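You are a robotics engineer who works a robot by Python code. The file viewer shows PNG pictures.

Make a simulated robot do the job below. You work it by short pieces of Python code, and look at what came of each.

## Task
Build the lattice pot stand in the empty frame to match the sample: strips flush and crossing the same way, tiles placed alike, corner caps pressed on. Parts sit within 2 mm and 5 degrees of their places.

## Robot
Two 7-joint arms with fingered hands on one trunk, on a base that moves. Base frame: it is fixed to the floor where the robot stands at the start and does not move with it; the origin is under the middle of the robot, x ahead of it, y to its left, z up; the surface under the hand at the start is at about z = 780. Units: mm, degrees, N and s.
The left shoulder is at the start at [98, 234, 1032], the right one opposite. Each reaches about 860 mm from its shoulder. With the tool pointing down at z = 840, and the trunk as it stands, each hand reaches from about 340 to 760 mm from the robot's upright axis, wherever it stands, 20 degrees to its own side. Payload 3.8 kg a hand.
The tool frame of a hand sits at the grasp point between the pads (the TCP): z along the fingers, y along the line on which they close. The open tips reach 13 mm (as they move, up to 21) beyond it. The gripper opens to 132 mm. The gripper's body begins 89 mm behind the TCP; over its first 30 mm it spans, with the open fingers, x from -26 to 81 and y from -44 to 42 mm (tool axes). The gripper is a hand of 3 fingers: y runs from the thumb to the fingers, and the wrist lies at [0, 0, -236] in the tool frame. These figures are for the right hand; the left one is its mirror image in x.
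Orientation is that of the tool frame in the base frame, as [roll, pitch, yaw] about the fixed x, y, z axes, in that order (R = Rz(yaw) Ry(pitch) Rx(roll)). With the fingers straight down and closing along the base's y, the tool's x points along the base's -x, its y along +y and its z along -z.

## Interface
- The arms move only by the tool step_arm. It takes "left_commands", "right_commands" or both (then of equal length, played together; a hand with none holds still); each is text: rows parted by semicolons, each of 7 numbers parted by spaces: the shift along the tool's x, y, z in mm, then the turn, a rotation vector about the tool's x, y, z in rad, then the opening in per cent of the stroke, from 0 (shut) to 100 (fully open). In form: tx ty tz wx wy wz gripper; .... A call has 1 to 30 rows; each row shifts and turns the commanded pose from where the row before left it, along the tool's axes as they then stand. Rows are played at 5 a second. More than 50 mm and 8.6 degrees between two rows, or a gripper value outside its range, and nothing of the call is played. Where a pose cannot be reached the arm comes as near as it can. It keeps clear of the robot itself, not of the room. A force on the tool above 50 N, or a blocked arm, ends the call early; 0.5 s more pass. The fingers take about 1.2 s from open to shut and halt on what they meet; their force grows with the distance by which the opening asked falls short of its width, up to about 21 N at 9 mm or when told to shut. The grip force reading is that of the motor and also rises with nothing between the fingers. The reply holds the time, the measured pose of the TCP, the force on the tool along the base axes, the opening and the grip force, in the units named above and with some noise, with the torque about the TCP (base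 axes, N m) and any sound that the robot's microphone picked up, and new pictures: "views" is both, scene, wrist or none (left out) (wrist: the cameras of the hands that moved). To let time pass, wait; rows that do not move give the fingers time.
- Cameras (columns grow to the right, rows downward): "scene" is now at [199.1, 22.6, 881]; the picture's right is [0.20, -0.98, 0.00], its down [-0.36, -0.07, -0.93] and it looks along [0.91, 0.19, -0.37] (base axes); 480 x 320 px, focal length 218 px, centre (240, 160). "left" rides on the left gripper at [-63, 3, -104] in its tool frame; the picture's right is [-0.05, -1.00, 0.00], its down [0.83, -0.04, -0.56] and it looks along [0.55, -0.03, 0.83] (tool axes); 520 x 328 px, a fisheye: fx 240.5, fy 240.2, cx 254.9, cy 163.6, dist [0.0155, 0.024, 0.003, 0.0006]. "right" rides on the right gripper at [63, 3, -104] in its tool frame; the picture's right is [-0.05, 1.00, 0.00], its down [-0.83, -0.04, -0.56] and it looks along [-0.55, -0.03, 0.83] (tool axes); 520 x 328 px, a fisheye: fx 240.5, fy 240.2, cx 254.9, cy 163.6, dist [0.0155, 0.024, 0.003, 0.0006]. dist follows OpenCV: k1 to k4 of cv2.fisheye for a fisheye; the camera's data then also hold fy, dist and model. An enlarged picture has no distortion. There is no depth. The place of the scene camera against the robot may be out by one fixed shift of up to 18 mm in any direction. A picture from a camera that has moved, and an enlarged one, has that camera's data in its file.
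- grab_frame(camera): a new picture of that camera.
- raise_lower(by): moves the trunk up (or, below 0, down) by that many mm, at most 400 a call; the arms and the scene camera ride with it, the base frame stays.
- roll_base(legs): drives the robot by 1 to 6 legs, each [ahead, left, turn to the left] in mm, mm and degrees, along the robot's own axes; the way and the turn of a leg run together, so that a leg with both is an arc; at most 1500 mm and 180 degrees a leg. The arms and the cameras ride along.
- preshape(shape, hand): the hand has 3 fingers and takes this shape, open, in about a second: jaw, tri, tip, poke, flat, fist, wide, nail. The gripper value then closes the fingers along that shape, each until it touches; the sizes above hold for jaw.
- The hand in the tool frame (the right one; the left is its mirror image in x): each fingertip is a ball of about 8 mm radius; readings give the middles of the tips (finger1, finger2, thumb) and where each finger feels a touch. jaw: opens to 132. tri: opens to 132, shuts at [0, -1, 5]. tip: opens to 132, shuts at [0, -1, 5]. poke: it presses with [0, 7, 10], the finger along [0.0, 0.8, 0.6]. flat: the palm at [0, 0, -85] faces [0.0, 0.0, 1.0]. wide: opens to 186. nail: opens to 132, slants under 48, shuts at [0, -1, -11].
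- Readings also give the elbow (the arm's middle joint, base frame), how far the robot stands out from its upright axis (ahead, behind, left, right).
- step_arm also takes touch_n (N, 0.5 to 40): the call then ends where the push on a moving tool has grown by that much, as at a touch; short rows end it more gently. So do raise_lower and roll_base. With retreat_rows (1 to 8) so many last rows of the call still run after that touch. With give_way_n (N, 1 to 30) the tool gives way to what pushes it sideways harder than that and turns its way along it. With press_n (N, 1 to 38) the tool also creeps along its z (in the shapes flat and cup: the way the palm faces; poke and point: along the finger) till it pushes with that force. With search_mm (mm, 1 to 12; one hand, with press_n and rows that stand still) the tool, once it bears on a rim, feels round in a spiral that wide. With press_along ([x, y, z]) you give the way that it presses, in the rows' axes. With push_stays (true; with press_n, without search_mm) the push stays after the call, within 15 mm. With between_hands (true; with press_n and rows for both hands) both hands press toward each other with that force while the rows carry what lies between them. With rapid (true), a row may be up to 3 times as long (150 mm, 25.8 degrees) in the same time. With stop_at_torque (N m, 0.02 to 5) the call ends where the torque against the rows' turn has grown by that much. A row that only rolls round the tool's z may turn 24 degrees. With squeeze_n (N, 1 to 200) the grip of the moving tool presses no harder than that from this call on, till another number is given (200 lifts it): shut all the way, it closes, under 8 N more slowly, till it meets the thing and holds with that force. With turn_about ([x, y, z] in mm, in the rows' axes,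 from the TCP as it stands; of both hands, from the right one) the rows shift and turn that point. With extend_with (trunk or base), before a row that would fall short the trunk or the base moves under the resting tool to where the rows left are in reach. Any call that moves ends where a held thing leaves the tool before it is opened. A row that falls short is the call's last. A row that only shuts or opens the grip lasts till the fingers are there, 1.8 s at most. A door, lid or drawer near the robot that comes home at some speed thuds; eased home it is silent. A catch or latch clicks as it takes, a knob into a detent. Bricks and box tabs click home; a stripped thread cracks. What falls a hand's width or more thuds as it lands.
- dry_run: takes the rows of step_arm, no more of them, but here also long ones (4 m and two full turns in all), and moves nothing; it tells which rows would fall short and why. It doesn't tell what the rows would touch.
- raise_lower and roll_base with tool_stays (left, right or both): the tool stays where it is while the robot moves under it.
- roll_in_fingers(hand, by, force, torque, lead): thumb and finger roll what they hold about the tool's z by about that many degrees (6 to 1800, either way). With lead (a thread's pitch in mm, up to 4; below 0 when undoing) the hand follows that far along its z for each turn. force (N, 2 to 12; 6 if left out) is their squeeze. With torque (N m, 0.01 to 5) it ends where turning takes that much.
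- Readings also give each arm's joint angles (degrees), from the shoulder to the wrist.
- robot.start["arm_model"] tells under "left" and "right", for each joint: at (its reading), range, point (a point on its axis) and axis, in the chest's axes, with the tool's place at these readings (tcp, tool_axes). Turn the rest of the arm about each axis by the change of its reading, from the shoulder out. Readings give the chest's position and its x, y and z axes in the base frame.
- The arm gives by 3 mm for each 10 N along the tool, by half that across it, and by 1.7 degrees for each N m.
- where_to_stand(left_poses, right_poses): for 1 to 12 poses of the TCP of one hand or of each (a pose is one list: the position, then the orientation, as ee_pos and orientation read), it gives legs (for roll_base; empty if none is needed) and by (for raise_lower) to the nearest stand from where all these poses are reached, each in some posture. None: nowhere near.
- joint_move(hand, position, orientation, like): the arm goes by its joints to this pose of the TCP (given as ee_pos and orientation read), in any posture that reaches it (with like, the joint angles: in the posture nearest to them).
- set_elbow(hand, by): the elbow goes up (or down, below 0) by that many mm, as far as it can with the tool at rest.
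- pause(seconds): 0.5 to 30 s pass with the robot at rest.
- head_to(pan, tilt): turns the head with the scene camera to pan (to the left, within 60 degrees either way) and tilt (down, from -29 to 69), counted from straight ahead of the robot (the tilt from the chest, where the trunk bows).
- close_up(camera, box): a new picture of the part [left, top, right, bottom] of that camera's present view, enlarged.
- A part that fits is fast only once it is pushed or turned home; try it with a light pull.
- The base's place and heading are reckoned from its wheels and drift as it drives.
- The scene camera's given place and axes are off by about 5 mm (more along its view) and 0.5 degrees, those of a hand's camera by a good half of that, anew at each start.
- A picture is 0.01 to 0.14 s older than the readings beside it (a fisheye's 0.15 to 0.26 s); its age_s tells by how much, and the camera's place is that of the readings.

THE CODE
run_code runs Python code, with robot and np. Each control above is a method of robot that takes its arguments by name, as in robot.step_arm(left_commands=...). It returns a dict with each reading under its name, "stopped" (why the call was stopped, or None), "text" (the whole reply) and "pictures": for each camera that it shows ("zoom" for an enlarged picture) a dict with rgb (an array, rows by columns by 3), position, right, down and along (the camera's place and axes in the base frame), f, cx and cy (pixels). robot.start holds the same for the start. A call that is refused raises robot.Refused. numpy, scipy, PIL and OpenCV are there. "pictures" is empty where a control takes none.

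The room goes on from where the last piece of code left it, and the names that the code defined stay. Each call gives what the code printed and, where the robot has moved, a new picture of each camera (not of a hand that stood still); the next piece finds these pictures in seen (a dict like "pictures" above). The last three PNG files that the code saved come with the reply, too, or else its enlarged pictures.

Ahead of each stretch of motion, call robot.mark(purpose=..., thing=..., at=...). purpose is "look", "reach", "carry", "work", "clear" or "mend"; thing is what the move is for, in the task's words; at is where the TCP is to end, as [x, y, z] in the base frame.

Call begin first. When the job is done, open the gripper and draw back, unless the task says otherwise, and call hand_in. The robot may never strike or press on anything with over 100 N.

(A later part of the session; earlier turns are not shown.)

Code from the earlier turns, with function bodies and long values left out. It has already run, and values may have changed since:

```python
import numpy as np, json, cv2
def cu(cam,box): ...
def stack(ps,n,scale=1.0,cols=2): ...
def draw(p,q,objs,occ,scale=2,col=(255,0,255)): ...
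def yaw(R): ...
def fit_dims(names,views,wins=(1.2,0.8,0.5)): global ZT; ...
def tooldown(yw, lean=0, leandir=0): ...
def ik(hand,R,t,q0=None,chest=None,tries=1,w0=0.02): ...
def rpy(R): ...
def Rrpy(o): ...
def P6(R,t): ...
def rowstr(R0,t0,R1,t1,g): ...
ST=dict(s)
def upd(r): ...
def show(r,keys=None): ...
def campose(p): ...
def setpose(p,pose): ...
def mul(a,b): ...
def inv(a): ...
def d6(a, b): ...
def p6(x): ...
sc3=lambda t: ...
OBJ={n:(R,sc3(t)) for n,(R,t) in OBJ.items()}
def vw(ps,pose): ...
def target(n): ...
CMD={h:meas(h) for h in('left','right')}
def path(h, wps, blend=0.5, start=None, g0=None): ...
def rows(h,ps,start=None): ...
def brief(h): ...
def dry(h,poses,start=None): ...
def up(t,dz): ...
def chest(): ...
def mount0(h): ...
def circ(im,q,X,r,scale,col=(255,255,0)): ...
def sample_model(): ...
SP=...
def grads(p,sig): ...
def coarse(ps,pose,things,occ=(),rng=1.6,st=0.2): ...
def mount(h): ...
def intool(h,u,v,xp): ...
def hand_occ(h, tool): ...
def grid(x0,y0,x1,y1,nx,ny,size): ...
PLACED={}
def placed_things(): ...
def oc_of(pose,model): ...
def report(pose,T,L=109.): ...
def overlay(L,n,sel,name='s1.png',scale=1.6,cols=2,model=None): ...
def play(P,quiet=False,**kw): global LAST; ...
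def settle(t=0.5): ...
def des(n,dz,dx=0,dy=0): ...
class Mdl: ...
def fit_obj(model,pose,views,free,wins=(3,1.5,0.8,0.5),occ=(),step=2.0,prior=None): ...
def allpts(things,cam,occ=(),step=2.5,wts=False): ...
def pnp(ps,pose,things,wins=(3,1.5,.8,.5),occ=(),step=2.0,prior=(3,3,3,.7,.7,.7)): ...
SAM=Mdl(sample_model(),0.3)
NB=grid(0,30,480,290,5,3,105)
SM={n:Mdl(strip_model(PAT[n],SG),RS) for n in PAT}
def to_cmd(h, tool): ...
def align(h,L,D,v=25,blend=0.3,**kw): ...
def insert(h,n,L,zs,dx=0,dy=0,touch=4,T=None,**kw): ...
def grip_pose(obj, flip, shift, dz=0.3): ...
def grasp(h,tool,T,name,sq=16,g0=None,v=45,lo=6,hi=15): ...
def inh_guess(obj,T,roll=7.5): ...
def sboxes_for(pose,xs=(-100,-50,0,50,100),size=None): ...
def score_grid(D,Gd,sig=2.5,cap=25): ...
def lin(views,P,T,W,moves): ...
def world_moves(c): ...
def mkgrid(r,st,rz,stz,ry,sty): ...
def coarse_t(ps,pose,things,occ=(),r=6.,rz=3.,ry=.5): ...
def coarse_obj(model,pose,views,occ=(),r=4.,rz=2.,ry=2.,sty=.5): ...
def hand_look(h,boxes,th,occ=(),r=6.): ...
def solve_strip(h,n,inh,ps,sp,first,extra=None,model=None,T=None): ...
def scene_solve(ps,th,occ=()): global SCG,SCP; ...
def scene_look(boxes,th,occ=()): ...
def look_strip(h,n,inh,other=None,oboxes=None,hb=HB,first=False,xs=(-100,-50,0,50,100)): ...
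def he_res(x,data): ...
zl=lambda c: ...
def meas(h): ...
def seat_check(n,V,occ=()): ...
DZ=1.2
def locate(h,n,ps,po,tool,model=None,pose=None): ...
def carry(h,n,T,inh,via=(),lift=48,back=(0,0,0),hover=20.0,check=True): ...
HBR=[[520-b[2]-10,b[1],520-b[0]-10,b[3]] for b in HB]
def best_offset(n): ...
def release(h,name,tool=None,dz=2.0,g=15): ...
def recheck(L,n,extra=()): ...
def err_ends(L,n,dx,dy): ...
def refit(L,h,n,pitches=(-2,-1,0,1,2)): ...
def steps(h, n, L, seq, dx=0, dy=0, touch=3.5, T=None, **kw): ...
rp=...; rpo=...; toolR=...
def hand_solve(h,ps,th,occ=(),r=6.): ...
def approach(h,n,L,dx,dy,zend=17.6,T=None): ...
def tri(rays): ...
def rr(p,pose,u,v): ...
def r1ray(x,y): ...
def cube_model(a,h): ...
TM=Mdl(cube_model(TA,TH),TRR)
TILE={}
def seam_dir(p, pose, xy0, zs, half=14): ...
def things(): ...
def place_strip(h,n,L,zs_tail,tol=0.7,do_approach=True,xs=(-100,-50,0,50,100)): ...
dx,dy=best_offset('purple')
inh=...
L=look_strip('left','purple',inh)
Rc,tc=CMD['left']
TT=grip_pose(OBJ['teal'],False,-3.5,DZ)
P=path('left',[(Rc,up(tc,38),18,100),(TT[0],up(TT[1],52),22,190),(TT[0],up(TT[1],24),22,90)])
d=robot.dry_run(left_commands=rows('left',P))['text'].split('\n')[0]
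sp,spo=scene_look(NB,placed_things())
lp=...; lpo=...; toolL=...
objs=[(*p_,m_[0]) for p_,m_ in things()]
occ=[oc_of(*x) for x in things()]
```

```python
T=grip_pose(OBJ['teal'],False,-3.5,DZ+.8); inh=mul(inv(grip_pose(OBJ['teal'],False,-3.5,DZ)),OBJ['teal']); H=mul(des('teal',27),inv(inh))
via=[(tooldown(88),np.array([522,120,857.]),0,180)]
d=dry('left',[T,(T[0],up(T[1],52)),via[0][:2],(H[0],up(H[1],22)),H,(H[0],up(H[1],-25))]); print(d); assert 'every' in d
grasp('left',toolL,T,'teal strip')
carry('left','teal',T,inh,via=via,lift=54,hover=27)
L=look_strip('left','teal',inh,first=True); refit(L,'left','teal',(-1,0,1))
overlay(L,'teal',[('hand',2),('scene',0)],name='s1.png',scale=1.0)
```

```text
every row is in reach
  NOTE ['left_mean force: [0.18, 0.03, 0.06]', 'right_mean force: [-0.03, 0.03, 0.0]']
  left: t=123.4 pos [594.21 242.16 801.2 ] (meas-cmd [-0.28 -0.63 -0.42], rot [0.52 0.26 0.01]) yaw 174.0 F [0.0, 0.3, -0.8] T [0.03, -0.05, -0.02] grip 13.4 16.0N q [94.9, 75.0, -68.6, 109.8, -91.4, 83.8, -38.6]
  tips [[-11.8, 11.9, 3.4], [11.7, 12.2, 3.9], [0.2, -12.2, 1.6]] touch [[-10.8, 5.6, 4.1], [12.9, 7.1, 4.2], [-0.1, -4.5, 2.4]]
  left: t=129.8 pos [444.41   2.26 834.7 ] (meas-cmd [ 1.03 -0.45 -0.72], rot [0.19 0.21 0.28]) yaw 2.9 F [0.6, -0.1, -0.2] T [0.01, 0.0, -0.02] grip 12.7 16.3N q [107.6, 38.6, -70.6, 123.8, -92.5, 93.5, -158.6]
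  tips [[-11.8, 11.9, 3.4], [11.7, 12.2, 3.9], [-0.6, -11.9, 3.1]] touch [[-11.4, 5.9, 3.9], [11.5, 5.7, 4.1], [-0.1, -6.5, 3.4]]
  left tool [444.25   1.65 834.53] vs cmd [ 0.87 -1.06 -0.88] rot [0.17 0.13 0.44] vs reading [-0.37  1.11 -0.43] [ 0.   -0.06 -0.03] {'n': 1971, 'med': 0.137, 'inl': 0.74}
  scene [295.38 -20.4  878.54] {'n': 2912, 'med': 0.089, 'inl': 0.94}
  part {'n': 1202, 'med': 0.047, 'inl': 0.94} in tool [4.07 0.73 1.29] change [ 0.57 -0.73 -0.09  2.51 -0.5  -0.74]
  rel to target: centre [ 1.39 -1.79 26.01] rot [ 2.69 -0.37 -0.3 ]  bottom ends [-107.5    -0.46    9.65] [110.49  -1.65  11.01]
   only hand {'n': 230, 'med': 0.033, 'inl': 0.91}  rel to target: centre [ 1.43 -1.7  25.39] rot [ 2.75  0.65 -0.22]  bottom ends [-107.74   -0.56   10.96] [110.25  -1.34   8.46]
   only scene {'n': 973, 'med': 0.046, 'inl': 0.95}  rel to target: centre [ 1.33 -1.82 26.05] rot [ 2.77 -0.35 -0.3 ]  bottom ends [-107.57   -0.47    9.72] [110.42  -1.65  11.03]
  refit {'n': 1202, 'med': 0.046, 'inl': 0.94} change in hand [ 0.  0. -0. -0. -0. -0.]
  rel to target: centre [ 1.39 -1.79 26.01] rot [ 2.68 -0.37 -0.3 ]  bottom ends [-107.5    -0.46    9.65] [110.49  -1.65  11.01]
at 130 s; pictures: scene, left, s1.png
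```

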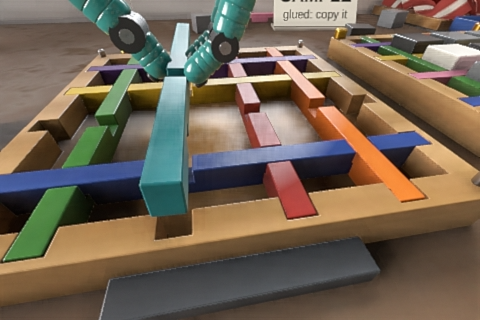

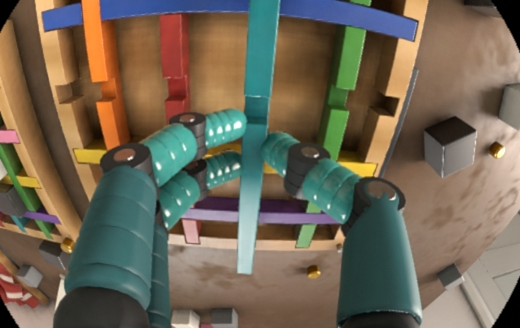

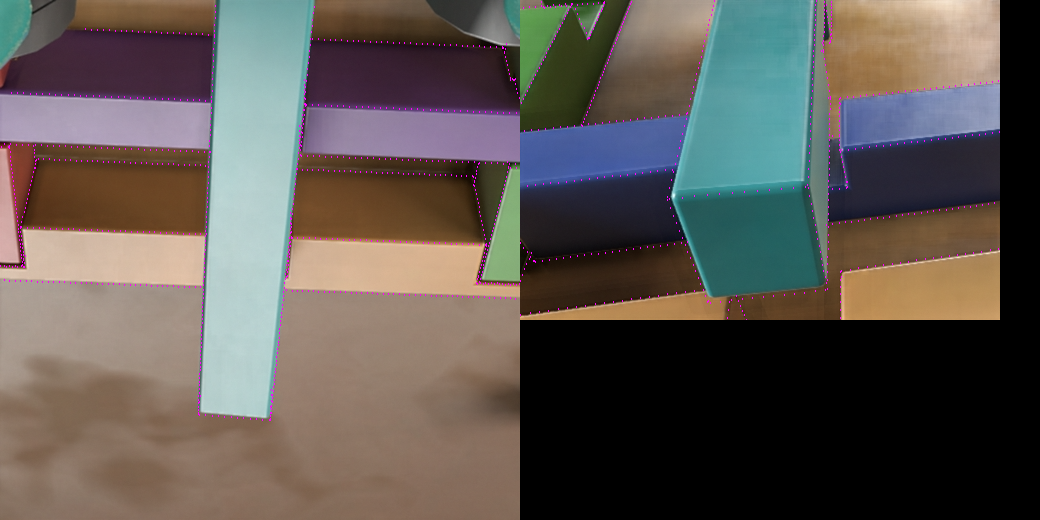

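```python
L=place_strip('left','teal',L,[14.8,13,11,9.3,7.8,6.3,4.8,3.3,2])
```

```text
offset 0.07 0.02
  left: t=131.5 pos [443.11   3.46 826.3 ] (meas-cmd [0.26 0.03 0.18], rot [0.48 0.15 0.18]) yaw 3.1 F [1.5, -1.0, -0.3] T [0.04, -0.01, 0.0] grip 12.7 15.8N q [105.5, 40.6, -70.3, 125.5, -94.3, 91.3, -159.5]
  left tool [444.17   4.72 827.  ] vs cmd [1.33 1.29 0.89] rot [0.43 0.13 0.17] vs reading [-0.43  2.08  0.67] [0.07 0.07 0.01] {'n': 1952, 'med': 0.137, 'inl': 0.73}
  scene [295.39 -20.39 878.53] {'n': 2703, 'med': 0.082, 'inl': 0.93}
  part {'n': 1182, 'med': 0.039, 'inl': 0.94} in tool [4.05 0.72 1.27] change [-0.02  0.01  0.03 -0.07 -0.01 -0.  ]
  rel to target: centre [ 1.43  1.24 18.51] rot [ 0.2  -0.04 -0.27]  bottom ends [-107.56    1.8     2.73] [110.44   0.79   2.89]
   only hand {'n': 231, 'med': 0.038, 'inl': 0.97}  rel to target: centre [ 1.43  1.25 18.44] rot [ 0.67 -0.09 -0.23]  bottom ends [-107.54    1.87    2.57] [110.46   1.     2.91]
   only scene {'n': 948, 'med': 0.043, 'inl': 0.94}  rel to target: centre [ 1.42  1.22 18.53] rot [ 0.22 -0.04 -0.27]  bottom ends [-107.57    1.8     2.76] [110.43   0.76   2.91]
  refit {'n': 1182, 'med': 0.039, 'inl': 0.94} change in hand [ 0.  0. -0. -0. -0. -0.]
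  rel to target: centre [ 1.43  1.24 18.51] rot [ 0.2  -0.04 -0.27]  bottom ends [-107.56    1.8     2.73] [110.44   0.79   2.89]
ERR [1.36 1.79 0.77 2.53]
at 132 s; pictures: scene, left, s1.png
```

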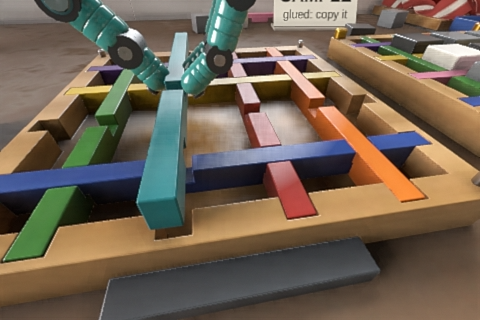

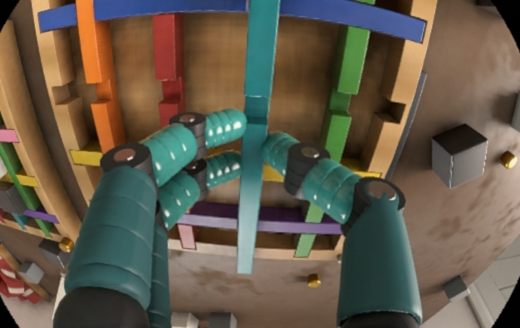

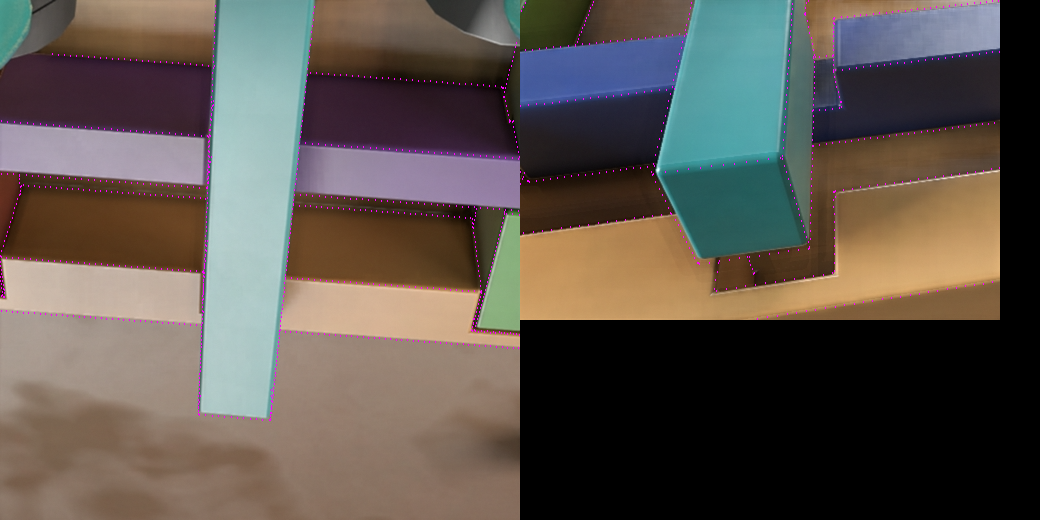

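```python
dx,dy=best_offset('teal')
r,inh=steps('left','teal',L,[(18.3,-.3),(17.8,-.5),(17,-.6),(16.2,-.6),(15.4,-.6)],dx,dy); settle()
L=look_strip('left','teal',inh); refit(L,'left','teal',(-1,0,1))
overlay(L,'teal',[('hand',2),('scene',0)],name='s1.png',scale=1.0)
```

```text
left: t=133.4 pos [442.31   1.56 822.1 ] (meas-cmd [-0.54 -1.86 -1.75], rot [0.07 0.29 0.32]) yaw 3.5 F [-0.1, 0.2, 0.3] T [-0.03, -0.03, -0.03] grip 12.7 16.4N q [105.0, 40.3, -70.8, 126.0, -95.7, 90.8, -158.4]
  left tool [442.45   2.48 822.62] vs cmd [-0.4  -0.94 -1.23] rot [0.07 0.25 0.38] vs reading [1.07 0.88 0.52] [-0.04  0.06 -0.1 ] {'n': 2033, 'med': 0.14, 'inl': 0.72}
  scene [295.37 -20.37 878.54] {'n': 2662, 'med': 0.081, 'inl': 0.93}
  part {'n': 1175, 'med': 0.048, 'inl': 0.91} in tool [3.85 0.6  1.09] change [-0.2   0.12  0.17 -0.2  -0.52 -0.4 ]
  rel to target: centre [-0.58 -0.78 14.33] rot [-0.55 -0.98 -0.19]  bottom ends [-109.3    -0.59   -3.24] [108.67  -1.28   0.51]
   only hand {'n': 230, 'med': 0.056, 'inl': 0.94}  rel to target: centre [-0.67 -0.77 14.25] rot [-0.21 -1.1  -0.15]  bottom ends [-109.35   -0.54   -3.53] [108.61  -1.1    0.64]
   only scene {'n': 947, 'med': 0.048, 'inl': 0.9}  rel to target: centre [-0.49 -0.78 14.3 ] rot [-0.57 -0.99 -0.19]  bottom ends [-109.2    -0.58   -3.27] [108.77  -1.28   0.49]
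  refit {'n': 1181, 'med': 0.05, 'inl': 0.92} change in hand [ 0.05  0.   -0.01  0.   -0.   -0.  ]
  rel to target: centre [-0.53 -0.78 14.32] rot [-0.55 -0.99 -0.19]  bottom ends [-109.25   -0.58   -3.26] [108.72  -1.27   0.5 ]
at 134 s; pictures: scene, left, s1.png
```

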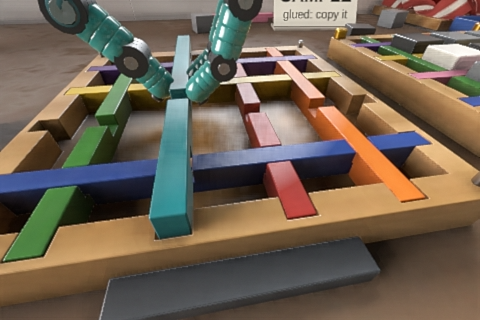

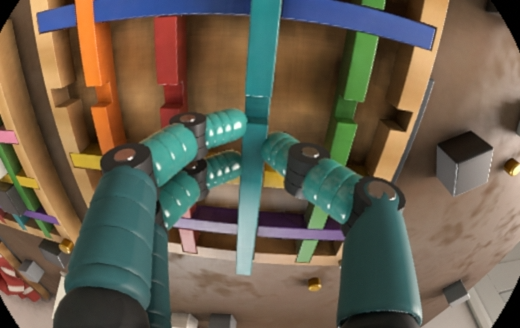

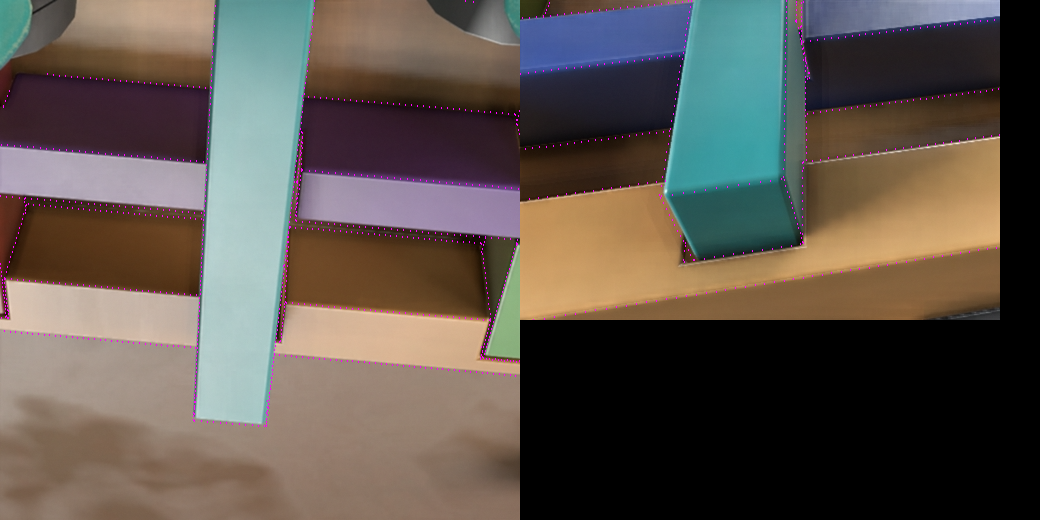

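```python
r,inh=steps('left','teal',L,[(14.4,-1),(14.1,-.9),(13.4,-.6),(12.6,-.3),(11.8,-.1)],dx-.15,dy-.1); settle()
L=look_strip('left','teal',inh); refit(L,'left','teal',(-2,-1,0,1))
rel=mul(inv(target('teal')),L['pose']); ez=[(rel[0]@[x,0,-15.9]+rel[1])[2] for x in(-109,109)]; print(ez)
if max(ez)<-1.5:
    r,inh=steps('left','teal',L,[(10.6,0),(9.3,0),(8,0),(6.7,0),(5.3,0),(3.8,0),(2.3,0)],(dx+rel[1][0])/2,(dy+rel[1][1])/2); settle()
    L=look_strip('left','teal',inh); refit(L,'left','teal',(-1,0,1))
overlay(L,'teal',[('hand',2),('scene',0)],name='s1.png',scale=1.0)
```

```text
left: t=135.1 pos [442.91   2.26 820.2 ] (meas-cmd [ 0.02 -0.91  0.04], rot [ 0.24 -0.18  0.23]) yaw 3.6 F [0.1, -0.6, -1.4] T [-0.02, -0.01, -0.03] grip 12.7 16.2N q [105.0, 40.0, -71.0, 125.5, -95.3, 91.0, -158.6]
  left tool [442.41   2.79 820.87] vs cmd [-0.47 -0.38  0.71] rot [ 0.13 -0.24  0.2 ] vs reading [-0.11  2.16  0.21] [ 0.11  0.02 -0.06] {'n': 1999, 'med': 0.136, 'inl': 0.72}
  scene [295.39 -20.38 878.55] {'n': 2627, 'med': 0.08, 'inl': 0.93}
  part {'n': 1158, 'med': 0.054, 'inl': 0.94} in tool [3.96 0.61 1.19] change [ 0.07 -0.01 -0.08 -0.08  0.68  0.17]
  rel to target: centre [-0.5  -0.46 12.46] rot [-0.05  0.09 -0.01]  bottom ends [-109.52   -0.46   -3.07] [108.48  -0.49  -3.41]
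   only hand {'n': 232, 'med': 0.084, 'inl': 0.94}  rel to target: centre [-0.63 -0.41 12.42] rot [ 0.14 -0.01  0.08]  bottom ends [-109.63   -0.53   -3.3 ] [108.37  -0.22  -3.26]
   only scene {'n': 930, 'med': 0.044, 'inl': 0.93}  rel to target: centre [-0.41 -0.45 12.42] rot [-0.09  0.08 -0.02]  bottom ends [-109.43   -0.44   -3.13] [108.57  -0.51  -3.42]
  refit {'n': 1158, 'med': 0.053, 'inl': 0.94} change in hand [ 0.04  0.   -0.01 -0.   -0.   -0.  ]
  rel to target: centre [-0.46 -0.46 12.45] rot [-0.05  0.09 -0.01]  bottom ends [-109.48   -0.45   -3.09] [108.52  -0.49  -3.42]
[np.float64(-3.286744563469089), np.float64(-3.6182649608901585)]
  left: t=137.4 pos [441.61   3.06 809.5 ] (meas-cmd [-1.05  0.02 -1.22], rot [ 0.18 -0.1   0.22]) yaw 3.6 F [-0.3, -1.1, -0.6] T [0.02, 0.0, -0.01] grip 12.7 16.2N q [103.9, 39.8, -72.0, 125.2, -97.0, 90.4, -158.9]
  left tool [443.18   2.91 810.12] vs cmd [ 0.52 -0.12 -0.6 ] rot [ 0.02 -0.09  0.2 ] vs reading [-0.03  2.47 -0.17] [ 0.08 -0.02  0.  ] {'n': 2012, 'med': 0.132, 'inl': 0.8}
  scene [295.33 -20.41 878.53] {'n': 2634, 'med': 0.096, 'inl': 0.92}
  part {'n': 1033, 'med': 0.061, 'inl': 0.96} in tool [3.67 0.64 0.99] change [-0.34 -0.03  0.21 -0.09 -0.18  0.06]
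  rel to target: centre [-0.02 -0.4   1.91] rot [-0.19 -0.03  0.06]  bottom ends [-109.01   -0.57  -13.85] [108.99  -0.35 -13.74]
   only hand {'n': 230, 'med': 0.034, 'inl': 0.8}  rel to target: centre [-0.29 -0.43  2.78] rot [0.2  0.03 0.05]  bottom ends [-109.3    -0.48  -12.86] [108.7   -0.28 -12.99]
   only scene {'n': 797, 'med': 0.057, 'inl': 0.97}  rel to target: centre [-0.17 -0.43  1.97] rot [-0.16 -0.01  0.06]  bottom ends [-109.17   -0.59  -13.74] [108.83  -0.35 -13.71]
  refit {'n': 1034, 'med': 0.061, 'inl': 0.96} change in hand [-0.  0. -0. -0. -0.  0.]
  rel to target: centre [-0.02 -0.4   1.91] rot [-0.19 -0.03  0.06]  bottom ends [-109.01   -0.57  -13.85] [108.99  -0.35 -13.74]
at 138 s; pictures: scene, left, s1.png
```

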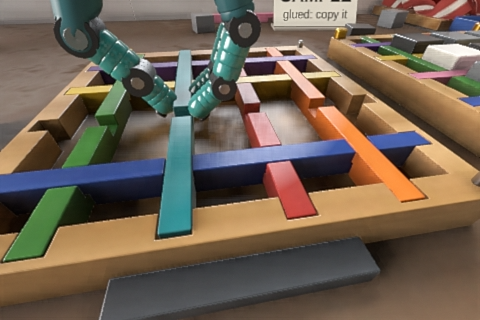

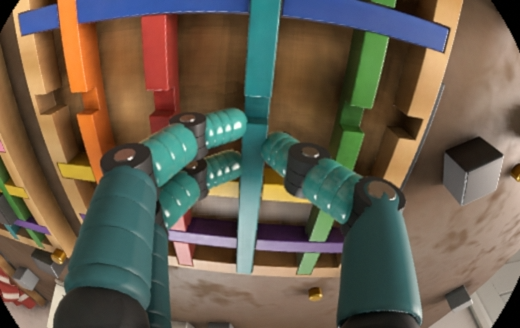

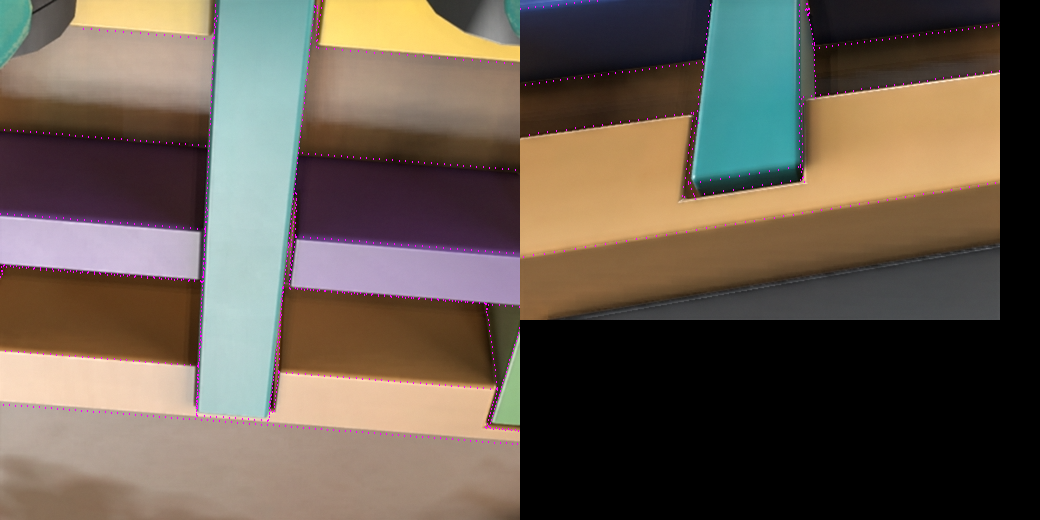

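```python
f=to_cmd('left',L['tool']); Rc,tc=CMD['left']
r=play({'left':[(Rc,tc+[0,.4,-.8],0)]},quiet=True)
release('left','teal strip',dz=1.8,g=15)
TDZ=0.2
def tile_grip(n,yw_hint,lean=0,leandir=None,dz=TDZ):
    R,t=TILE[n]; y=yaw(R); y=y+90*round((yw_hint-y)/90)
    return tooldown(y,lean,y+180 if leandir is None else leandir),up(t,dz)
Rc,tc=CMD['left']; TW=tile_grip('w1',110)
robot.mark(purpose='reach',thing='white tile',at=[float(v) for v in TW[1]])
P=path('left',[(Rc,up(tc,40),22,100),(TW[0],up(TW[1],50),36,190),(TW[0],up(TW[1],26),36,90)])
d=robot.dry_run(left_commands=rows('left',P))['text'].split('\n')[0]; print(d); assert 'every' in d
r=play({'left':P}); settle()
PLACED['teal']=target('teal')
sp,spo=scene_look(NB,placed_things())
for n in PLACED: seat_check(n,vw(sp,spo))
rp,rpo,toolR=hand_look('right',[[240,0,340,100],[240,80,320,160],[250,160,330,240],[185,5,265,85],[185,105,275,195],[195,220,295,300],[0,160,110,270],[20,220,130,328]],[(SP,SAM),(OBJ['pink'],SM['pink'])]+[(TILE[n],TM) for n in('w2','w3')])
OBJ['pink']=locate('right','pink',rp,rpo,toolR)
for n in ('w2','w3'): TILE[n]=locate('right',n,rp,rpo,toolR,TM,TILE[n])
objs=[(*p_,m_[0]) for p_,m_ in things()]+[(*SP,SAM[0])]; occ=[oc_of(*x) for x in things()]
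stack([draw(rp[i],setpose(rp[i],rpo),objs,occ,1.0) for i in(0,2,3,4,5,6)],'s1.png',cols=3)
```

```text
left: t=139.8 pos [443.81   3.36 811.4 ] (meas-cmd [0.63 0.05 0.28], rot [ 0.18 -0.1   0.22]) yaw 3.6 F [0.9, 0.4, 1.0] T [-0.02, 0.0, -0.02] grip 18.1 0.1N q [104.0, 40.1, -71.8, 125.4, -96.6, 90.5, -159.0]
left hand would fall short: row 12, 13, 14, 15, 17 (row 12: joint 4, 6 at its end (1 is at the shoulder); short by 18.0 mm and 8.0 degrees; the last pose is in reach with the trunk moved by 50.0 mm; with extend_with the robot looks for a place from which the rows are in reach)
Traceback (most recent call last):
  File "code66", line 12, in <module>
    d=robot.dry_run(left_commands=rows('left',P))['text'].split('\n')[0]; print(d); assert 'every' in d
                                                                                           ^^^^^^^^^^^^
AssertionError
at 140 s; pictures: scene, left
```

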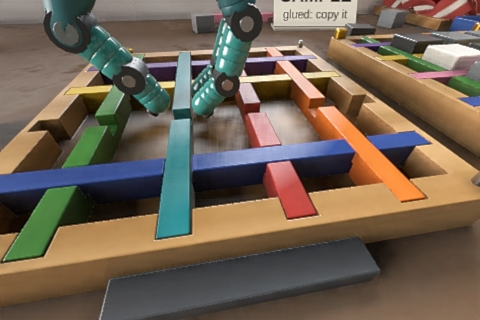

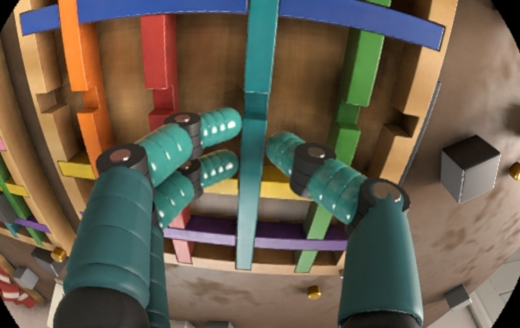

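```python
def dry2(pl,pr):
    n=max(len(pl),len(pr)); pl=pl+[pl[-1]]*(n-len(pl)); pr=pr+[pr[-1]]*(n-len(pr))
    t=robot.dry_run(left_commands=rows('left',[(p[0],p[1],30) for p in pl]),right_commands=rows('right',[(p[0],p[1],30) for p in pr]))['text']
    return ' | '.join(l for l in t.split('\n') if 'fingertips' not in l)
Rc,tc=CMD['left']; TD=tile_grip('d1',31); Tk=target('pink')[1]
for ln in (12,4):
    Rk=tooldown(92.6,ln,2.6)
    print(ln,dry2([(Rc,up(tc,40)),(TD[0],up(TD[1],50)),(TD[0],up(TD[1],26))],[CMD['right']]*3+[(Rk,np.array([600,-70,890.])),(Rk,up(Tk,50)),(Rk,up(Tk,25)),(Rk,up(Tk,3))])[:500])
```

```text
12 every row is in reach
4 every row is in reach
at 140 s; pictures: scene
```

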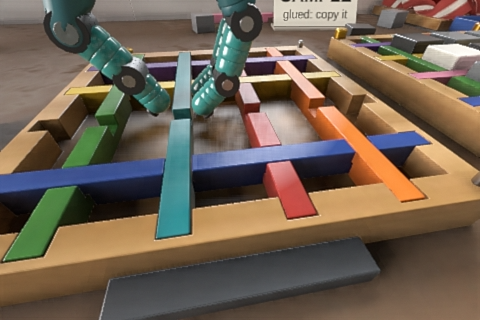

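```python
robot.mark(purpose='reach',thing='dark tile',at=[float(v) for v in TD[1]])
P=path('left',[(Rc,up(tc,40),22,100),(TD[0],up(TD[1],46),36,170),(TD[0],up(TD[1],26),36,90)])
d=robot.dry_run(left_commands=rows('left',P))['text'].split('\n')[0]; print(d); assert 'every' in d
r=play({'left':P}); settle()
PLACED['teal']=target('teal')
sp,spo=scene_look(NB,placed_things())
for n in PLACED: seat_check(n,vw(sp,spo))
rp,rpo,toolR=hand_look('right',[[240,0,340,100],[240,80,320,160],[250,160,330,240],[185,5,265,85],[185,105,275,195],[195,220,295,300],[0,160,110,270],[20,220,130,328]],[(SP,SAM),(OBJ['pink'],SM['pink'])]+[(TILE[n],TM) for n in('w2','w3')])
OBJ['pink']=locate('right','pink',rp,rpo,toolR)
for n in ('w2','w3'): TILE[n]=locate('right',n,rp,rpo,toolR,TM,TILE[n])
objs=[(*p_,m_[0]) for p_,m_ in things()]+[(*SP,SAM[0])]; occ=[oc_of(*x) for x in things()]
stack([draw(rp[i],setpose(rp[i],rpo),objs,occ,1.0) for i in(0,2,3,4,5,6)],'s1.png',cols=3)
```

```text
every row is in reach
  left: t=142.3 pos [441.71 162.26 839.6 ] (meas-cmd [-0.74  0.89  1.95], rot [-0.09 -0.05  0.22]) yaw 31.3 F [0.2, 0.6, 0.1] T [0.01, -0.01, 0.01] grip 47.2 0.0N q [97.2, 72.0, -63.4, 141.7, -89.1, 89.7, -146.3]
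  scene [295.08 -20.5  876.55] {'n': 5986, 'med': 0.121, 'inl': 0.87}
  red: top ends z [np.float64(-0.08), np.float64(0.27)] {'n': 616, 'med': 0.046, 'inl': 0.87}  along/lateral [ 0.21 -0.01] yaw 0.05 {'n': 614, 'med': 0.107, 'inl': 0.87}
  yellow: top ends z [np.float64(0.23), np.float64(0.07)] {'n': 675, 'med': 0.069, 'inl': 0.94}  along/lateral [ 0.01 -0.4 ] yaw -0.09 {'n': 675, 'med': 0.065, 'inl': 0.96}
  green: top ends z [np.float64(1.46), np.float64(0.88)] {'n': 870, 'med': 0.063, 'inl': 0.91}  along/lateral [0.22 0.14] yaw -0.08 {'n': 865, 'med': 0.143, 'inl': 0.89}
  blue: top ends z [np.float64(0.1), np.float64(0.01)] {'n': 700, 'med': 0.064, 'inl': 0.87}  along/lateral [-0.09 -0.25] yaw -0.03 {'n': 702, 'med': 0.077, 'inl': 0.84}
  orange: top ends z [np.float64(0.86), np.float64(0.71)] {'n': 842, 'med': 0.048, 'inl': 0.91}  along/lateral [0.1  0.07] yaw -0.04 {'n': 849, 'med': 0.077, 'inl': 0.92}
  purple: top ends z [np.float64(1.18), np.float64(-0.06)] {'n': 562, 'med': 0.063, 'inl': 0.86}  along/lateral [-0.12 -0.49] yaw -0.1 {'n': 567, 'med': 0.076, 'inl': 0.83}
  teal: top ends z [np.float64(0.01), np.float64(1.46)] {'n': 949, 'med': 0.045, 'inl': 0.91}  along/lateral [0.06 0.34] yaw 0.04 {'n': 938, 'med': 0.093, 'inl': 0.87}
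  right tool [ 800.11 -126.15  905.08] vs cmd [ 0.11 -1.15  0.08] rot [ 0.24  0.12 -0.01] vs reading [ 0.99 -0.1   0.39] [ 0.08  0.04 -0.  ] {'n': 1231, 'med': 0.18, 'inl': 0.69}
   pink [ 854.2  -133.09  799.62] 90.51 {'n': 218, 'med': 0.149, 'inl': 0.97} moved [-0.03  0.08  0.    0.    0.   -0.07] in tool [ -7.69  31.15 114.31] free z [-0.81  0.57  2.64]
   w2 [799.2  -75.26 811.37] 20.41 {'n': 90, 'med': 0.021, 'inl': 0.76} moved [ 1.16 -0.11  0.    0.    0.   -1.43] in tool [ 50.71 -19.7   91.73] free z [-0.56  0.39  3.01]
   w3 [ 881.27 -285.75  811.31] 9.95 {'n': 114, 'med': 0.105, 'inl': 0.75} moved [ 0.08 -0.25  0.    0.    0.   -0.2 ] in tool [-160.59   58.6   107.84] free z [ 2.7  -7.97 -6.35]
at 143 s; pictures: scene, left, s1.png
```

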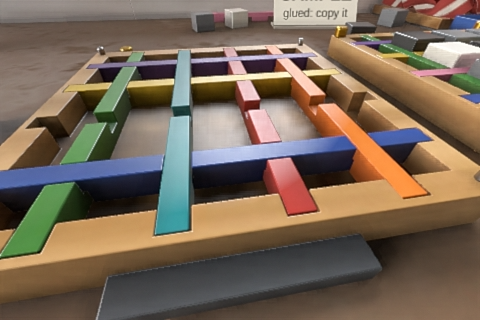

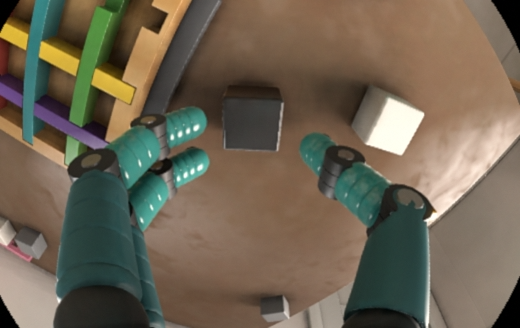

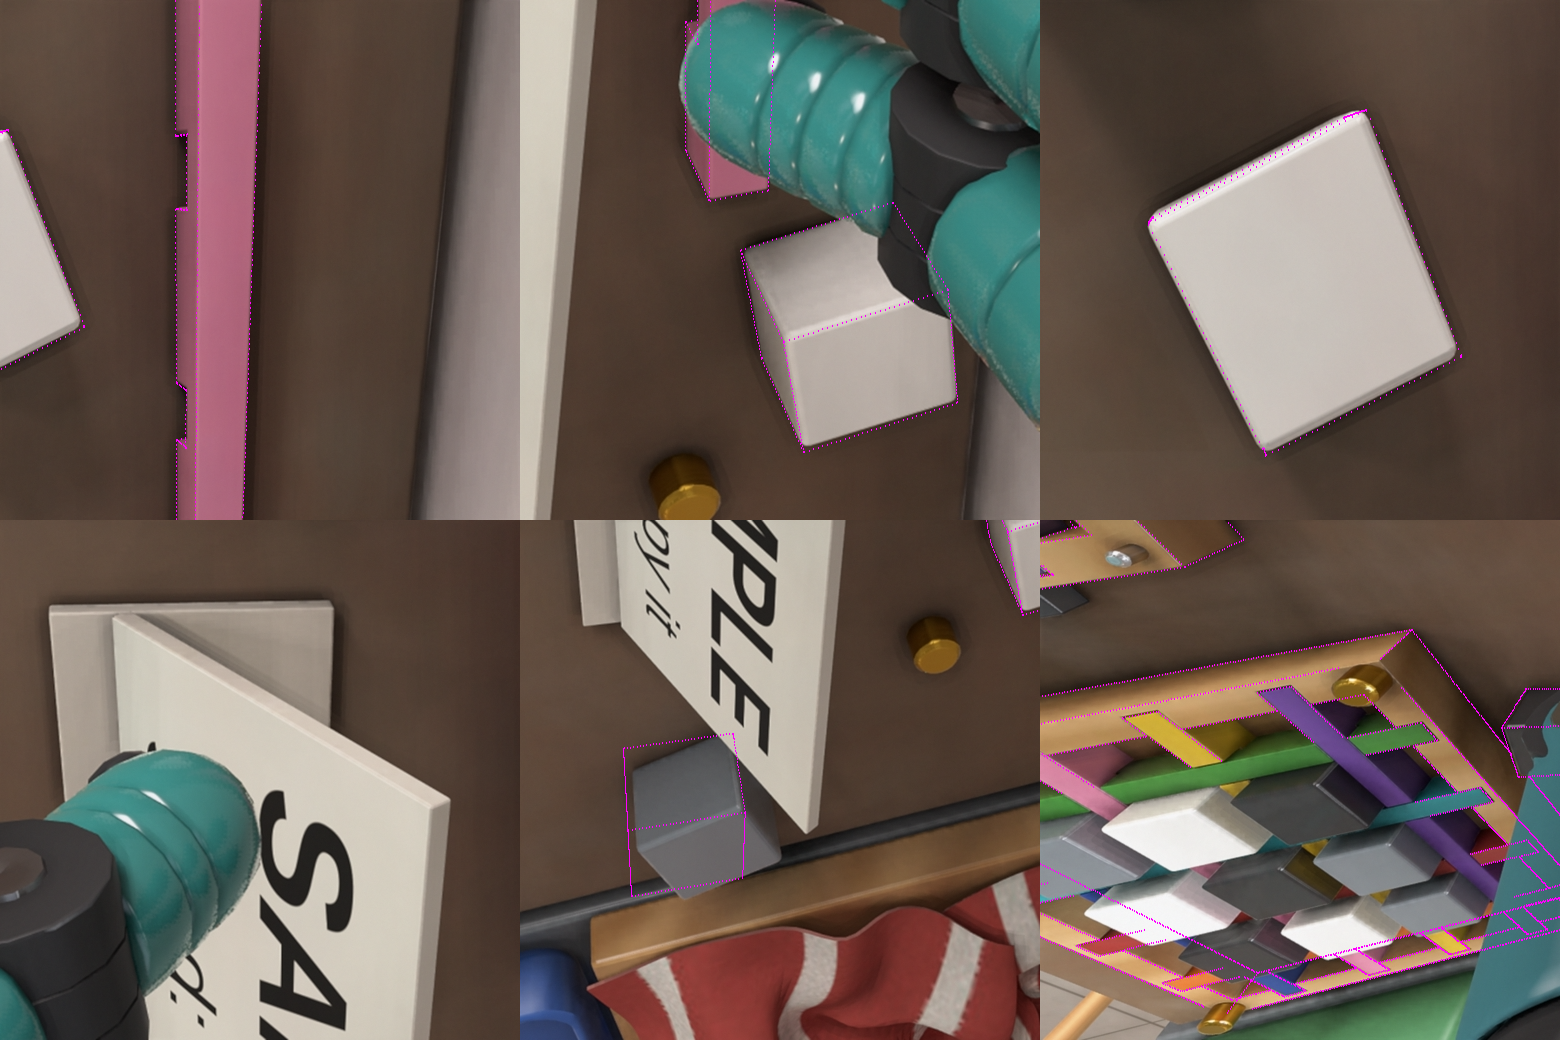

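```python
f=to_cmd('right',toolR); RP=tooldown(yaw(OBJ['pink'][0]),12,yaw(OBJ['pink'][0])-90); a=OBJ['pink'][1]
robot.mark(purpose='reach',thing='pink strip',at=[float(v) for v in a])
P=path('right',[(RP,a+[-7,7,82],18,110),(RP,a+[-1,6,26],18,70)])
d=robot.dry_run(right_commands=rows('right',P))['text'].split('\n')[0]; print(d); assert 'every' in d
r=play({'right':P}); settle()
rp,rpo,toolR=hand_look('right',[[205,0,315,110],[200,90,300,190],[200,170,300,270],[60,30,190,160],[70,150,200,290],[0,170,110,290],[110,220,220,328]],[(SP,SAM),(OBJ['pink'],SM['pink'])]+[(TILE[n],TM) for n in('w2','w3')])
OBJ['pink']=locate('right','pink',rp,rpo,toolR)
sp=[cu('scene',[250,0,340,60])]
objs=[(*p_,m_[0]) for p_,m_ in things()]+[(*SP,SAM[0])]; occ=[oc_of(*x) for x in things()]
stack([draw(rp[i],setpose(rp[i],rpo),objs,occ,1.0) for i in(1,2,4)]+[sp[0]],'s1.png',cols=2)
```

```text
every row is in reach
  right: t=145.0 pos [ 850.81 -127.34  825.8 ] (meas-cmd [-2.39 -0.25  0.18], rot [-0.    0.2   0.09]) yaw 90.6 F [-0.8, 0.8, -0.5] T [-0.03, 0.03, 0.0] grip 24.0 0.1N q [113.8, 23.6, -68.3, 19.4, 79.5, -78.1, 19.8]
  right tool [ 852.97 -126.58  824.84] vs cmd [-0.24  0.51 -0.78] rot [-0.33  0.21 -0.04] vs reading [ 1.54 -0.33 -1.65] [-0.44 -0.17  0.01] {'n': 621, 'med': 0.143, 'inl': 0.86}
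   pink [ 854.19 -133.72  799.62] 90.52 {'n': 366, 'med': 0.126, 'inl': 0.95} moved [-0.63  0.01  0.    0.    0.    0.  ] in tool [-7.01 -4.01 24.96] free z [-0.28  2.27  1.58]
at 146 s; pictures: scene, right, s1.png
```

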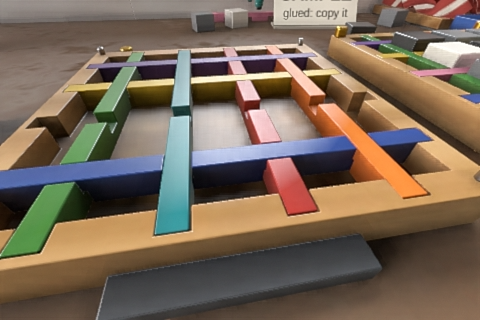

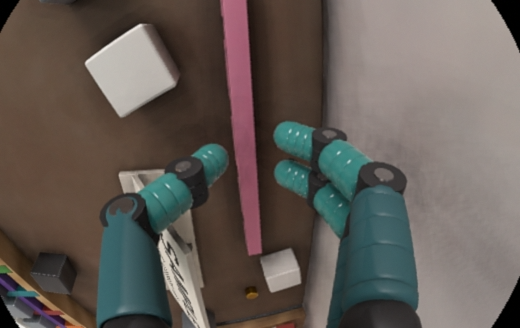

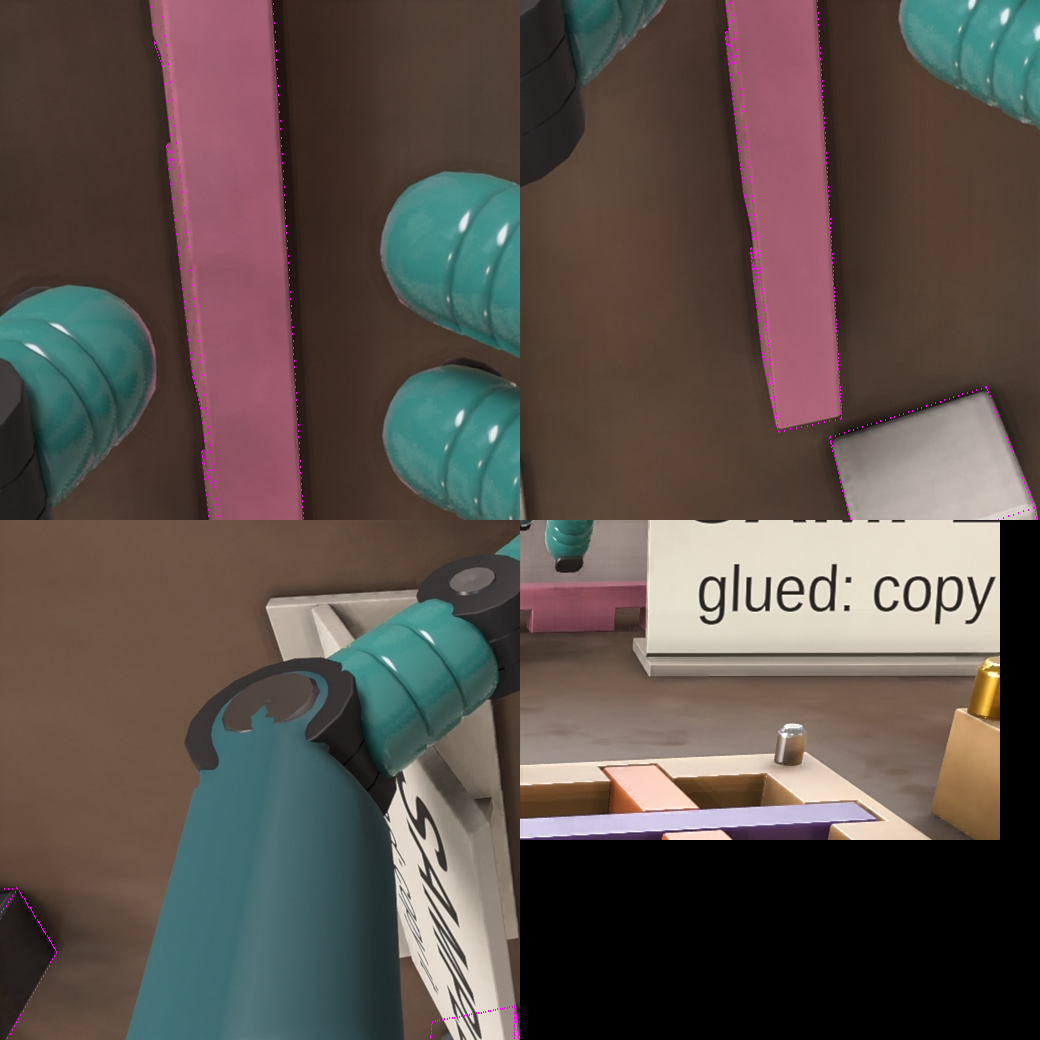

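```python
a=OBJ['pink']; T=(RP,a[1]+a[0]@[2.5,0,-2.8]-3.5*RP[:,2]); inh=mul(inv(T),a)
grasp('right',(toolR[0]*0+CMD['right'][0],toolR[1]),T,'pink strip',g0=15)
H=mul(des('pink',27),inv(inh))
robot.mark(purpose='carry',thing='pink strip',at=[float(v) for v in H[1]])
P=path('right',[(RP,T[1]+[-1,2,35],0,70)],blend=.3)
r=play({'right':P}); print(ST['right_fingertips'],ST.get('right_touch')); settle()
p=cu('right',[190,60,320,190]); p2=cu('right',[200,170,300,270]); q=setpose(p,mount('right'))
V=vw([p,p2],mount('right')); i2,st=fit_obj(SM['pink'],inh,V,range(6),occ=[hand_occ('right',(np.eye(3),np.zeros(3)))],wins=(3,2,1,.6),prior=(1,2,2,5,1,1)); print(d6(inh,i2),st,i2[1])
stack([draw(a_,b_,[(*i2,SM['pink'][0])],[oc_of(i2,SM['pink'])],1.0) for a_,b_ in V],'s1.png')
```

```text
NOTE ['left_mean force: [0.35, -0.1, -0.24]', 'right_mean force: [0.12, -0.07, 0.4]']
  right: t=147.7 pos [ 852.21 -131.54  801.3 ] (meas-cmd [-1.24 -0.31  1.06], rot [-0.    0.2   0.09]) yaw 90.6 F [0.1, 1.0, -0.3] T [0.01, -0.01, 0.02] grip 12.6 16.2N q [112.1, 21.9, -69.9, 15.9, 81.0, -75.2, 17.7]
  tips [[12.1, 11.1, 4.5], [-12.6, 12.4, 3.7], [0.5, -12.8, 3.2]] touch [[11.0, 5.5, 3.7], [-11.7, 6.2, 3.0], [-0.1, -5.9, 4.4]]
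  right: t=149.1 pos [ 851.51 -129.34  835.6 ] (meas-cmd [-0.94 -0.11  0.36], rot [0.1  0.2  0.09]) yaw 90.6 F [-0.8, 0.4, -0.2] T [-0.03, -0.02, -0.01] grip 12.6 15.6N q [114.3, 24.6, -69.0, 20.7, 80.4, -78.8, 20.2]
[[12.1, 11.1, 4.5], [-12.6, 12.4, 3.7], [0.5, -12.8, 3.2]] [[10.6, 6.1, 3.7], [-12.0, 5.8, 3.2], [-0.2, -5.7, 3.3]]
[ 0.31  0.82  1.33 -3.37  0.2   0.75] {'n': 140, 'med': 0.029, 'inl': 0.96} [-2.19  0.06 -0.71]
at 150 s; pictures: scene, right, s1.png
```

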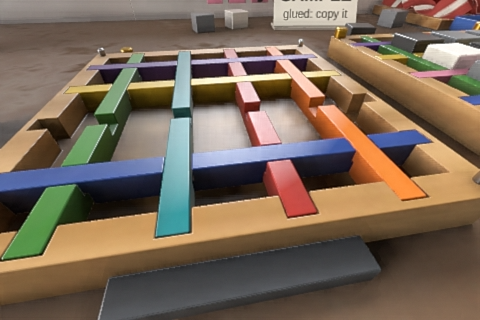

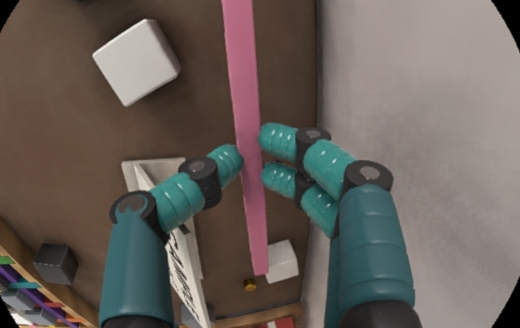

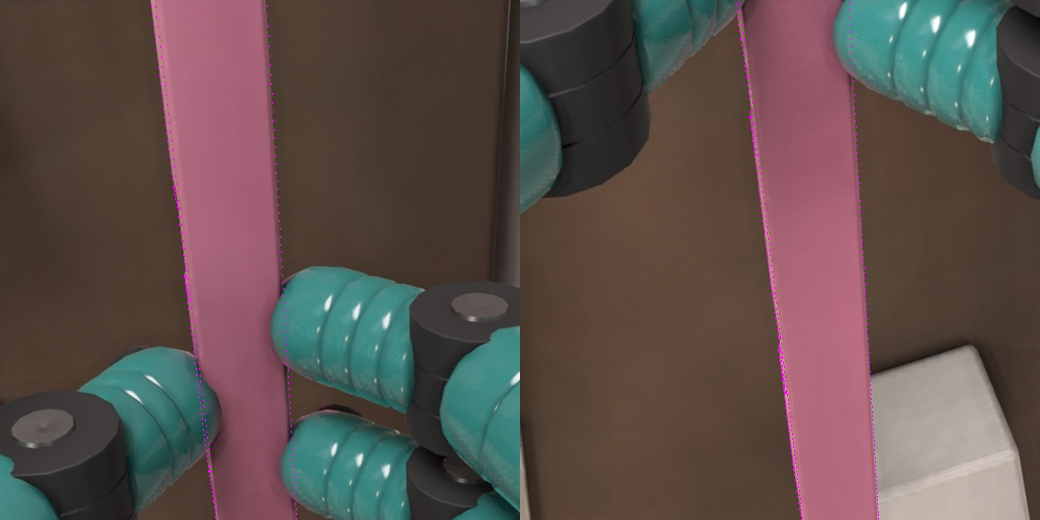

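```python
inh=(i2[0],(i2[1]+inh[1])/2); H=mul(des('pink',27),inv(inh)); print(rpy(H[0]))
tc=CMD['right'][1]
P=path('right',[(RP,np.array([848,-127,893.]),0,90),(RP,np.array([770,-110,895.]),0,150),(H[0],up(H[1],22),0,180),(H[0],H[1],0,50)])
print([ (round(p[1][0]),round(p[1][2])) for p in P])
d=robot.dry_run(right_commands=rows('right',P))['text'].split('\n')[0]; print(d); assert 'every' in d
r=play({'right':P}); settle(); OBJ.pop('pink'); print(ST['right_fingertips'],ST.get('right_touch'))
L=look_strip('right','pink',inh,hb=HBR,first=True); refit(L,'right','pink',(-1,0,1))
overlay(L,'pink',[('hand',2),('scene',0)],name='s1.png',scale=1.0)
```

```text
[171.37  -0.18  91.86]
[(852, 839), (851, 850), (850, 866), (845, 881), (831, 891), (806, 894), (777, 894), (745, 892), (711, 888), (678, 885), (644, 881), (610, 877), (576, 873), (542, 869), (508, 866), (474, 862), (445, 857), (428, 850), (424, 842), (424, 836), (424, 834)]
every row is in reach
  right: t=154.2 pos [423.51 -22.24 835.8 ] (meas-cmd [-0.1  -2.37  1.6 ], rot [ 0.21  0.34 -0.06]) yaw 91.8 F [-0.1, 0.3, -0.1] T [0.02, 0.0, -0.03] grip 12.4 15.9N q [109.2, 40.1, -72.5, 135.5, 80.8, -95.1, 116.7]
[[12.1, 11.1, 4.5], [-12.4, 10.7, 3.9], [0.5, -12.8, 3.2]] [[10.7, 6.0, 4.4], [-12.1, 6.2, 2.7], [-0.2, -5.6, 3.3]]
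  right tool [425.57 -21.92 836.47] vs cmd [ 1.97 -2.05  2.27] rot [ 0.06  0.32 -0.01] vs reading [ 0.78 -1.03 -1.54] [ 0.07 -0.08 -0.16] {'n': 2281, 'med': 0.121, 'inl': 0.85}
  scene [295.23 -20.55 877.52] {'n': 3178, 'med': 0.083, 'inl': 0.93}
  part {'n': 1316, 'med': 0.074, 'inl': 0.96} in tool [-1.56  0.05  1.2 ] change [ 0.79  0.08 -1.21  0.07  0.3   0.  ]
  rel to target: centre [-1.34 -1.78 28.06] rot [ 0.39  0.23 -0.  ]  bottom ends [-110.4    -1.67   12.79] [107.59  -1.68  11.93]
   only hand {'n': 228, 'med': 0.02, 'inl': 0.99}  rel to target: centre [-1.25 -1.77 28.1 ] rot [0.41 0.19 0.01]  bottom ends [-110.31   -1.68   12.77] [107.69  -1.63  12.04]
   only scene {'n': 1089, 'med': 0.088, 'inl': 0.95}  rel to target: centre [-1.28 -1.84 28.03] rot [ 0.36  0.26 -0.11]  bottom ends [-110.35   -1.54   12.83] [107.65  -1.94  11.84]
  refit {'n': 1316, 'med': 0.074, 'inl': 0.96} change in hand [-0.  0.  0.  0.  0.  0.]
  rel to target: centre [-1.34 -1.78 28.06] rot [ 0.39  0.23 -0.  ]  bottom ends [-110.4    -1.67   12.79] [107.59  -1.68  11.93]
at 155 s; pictures: scene, right, s1.png
```

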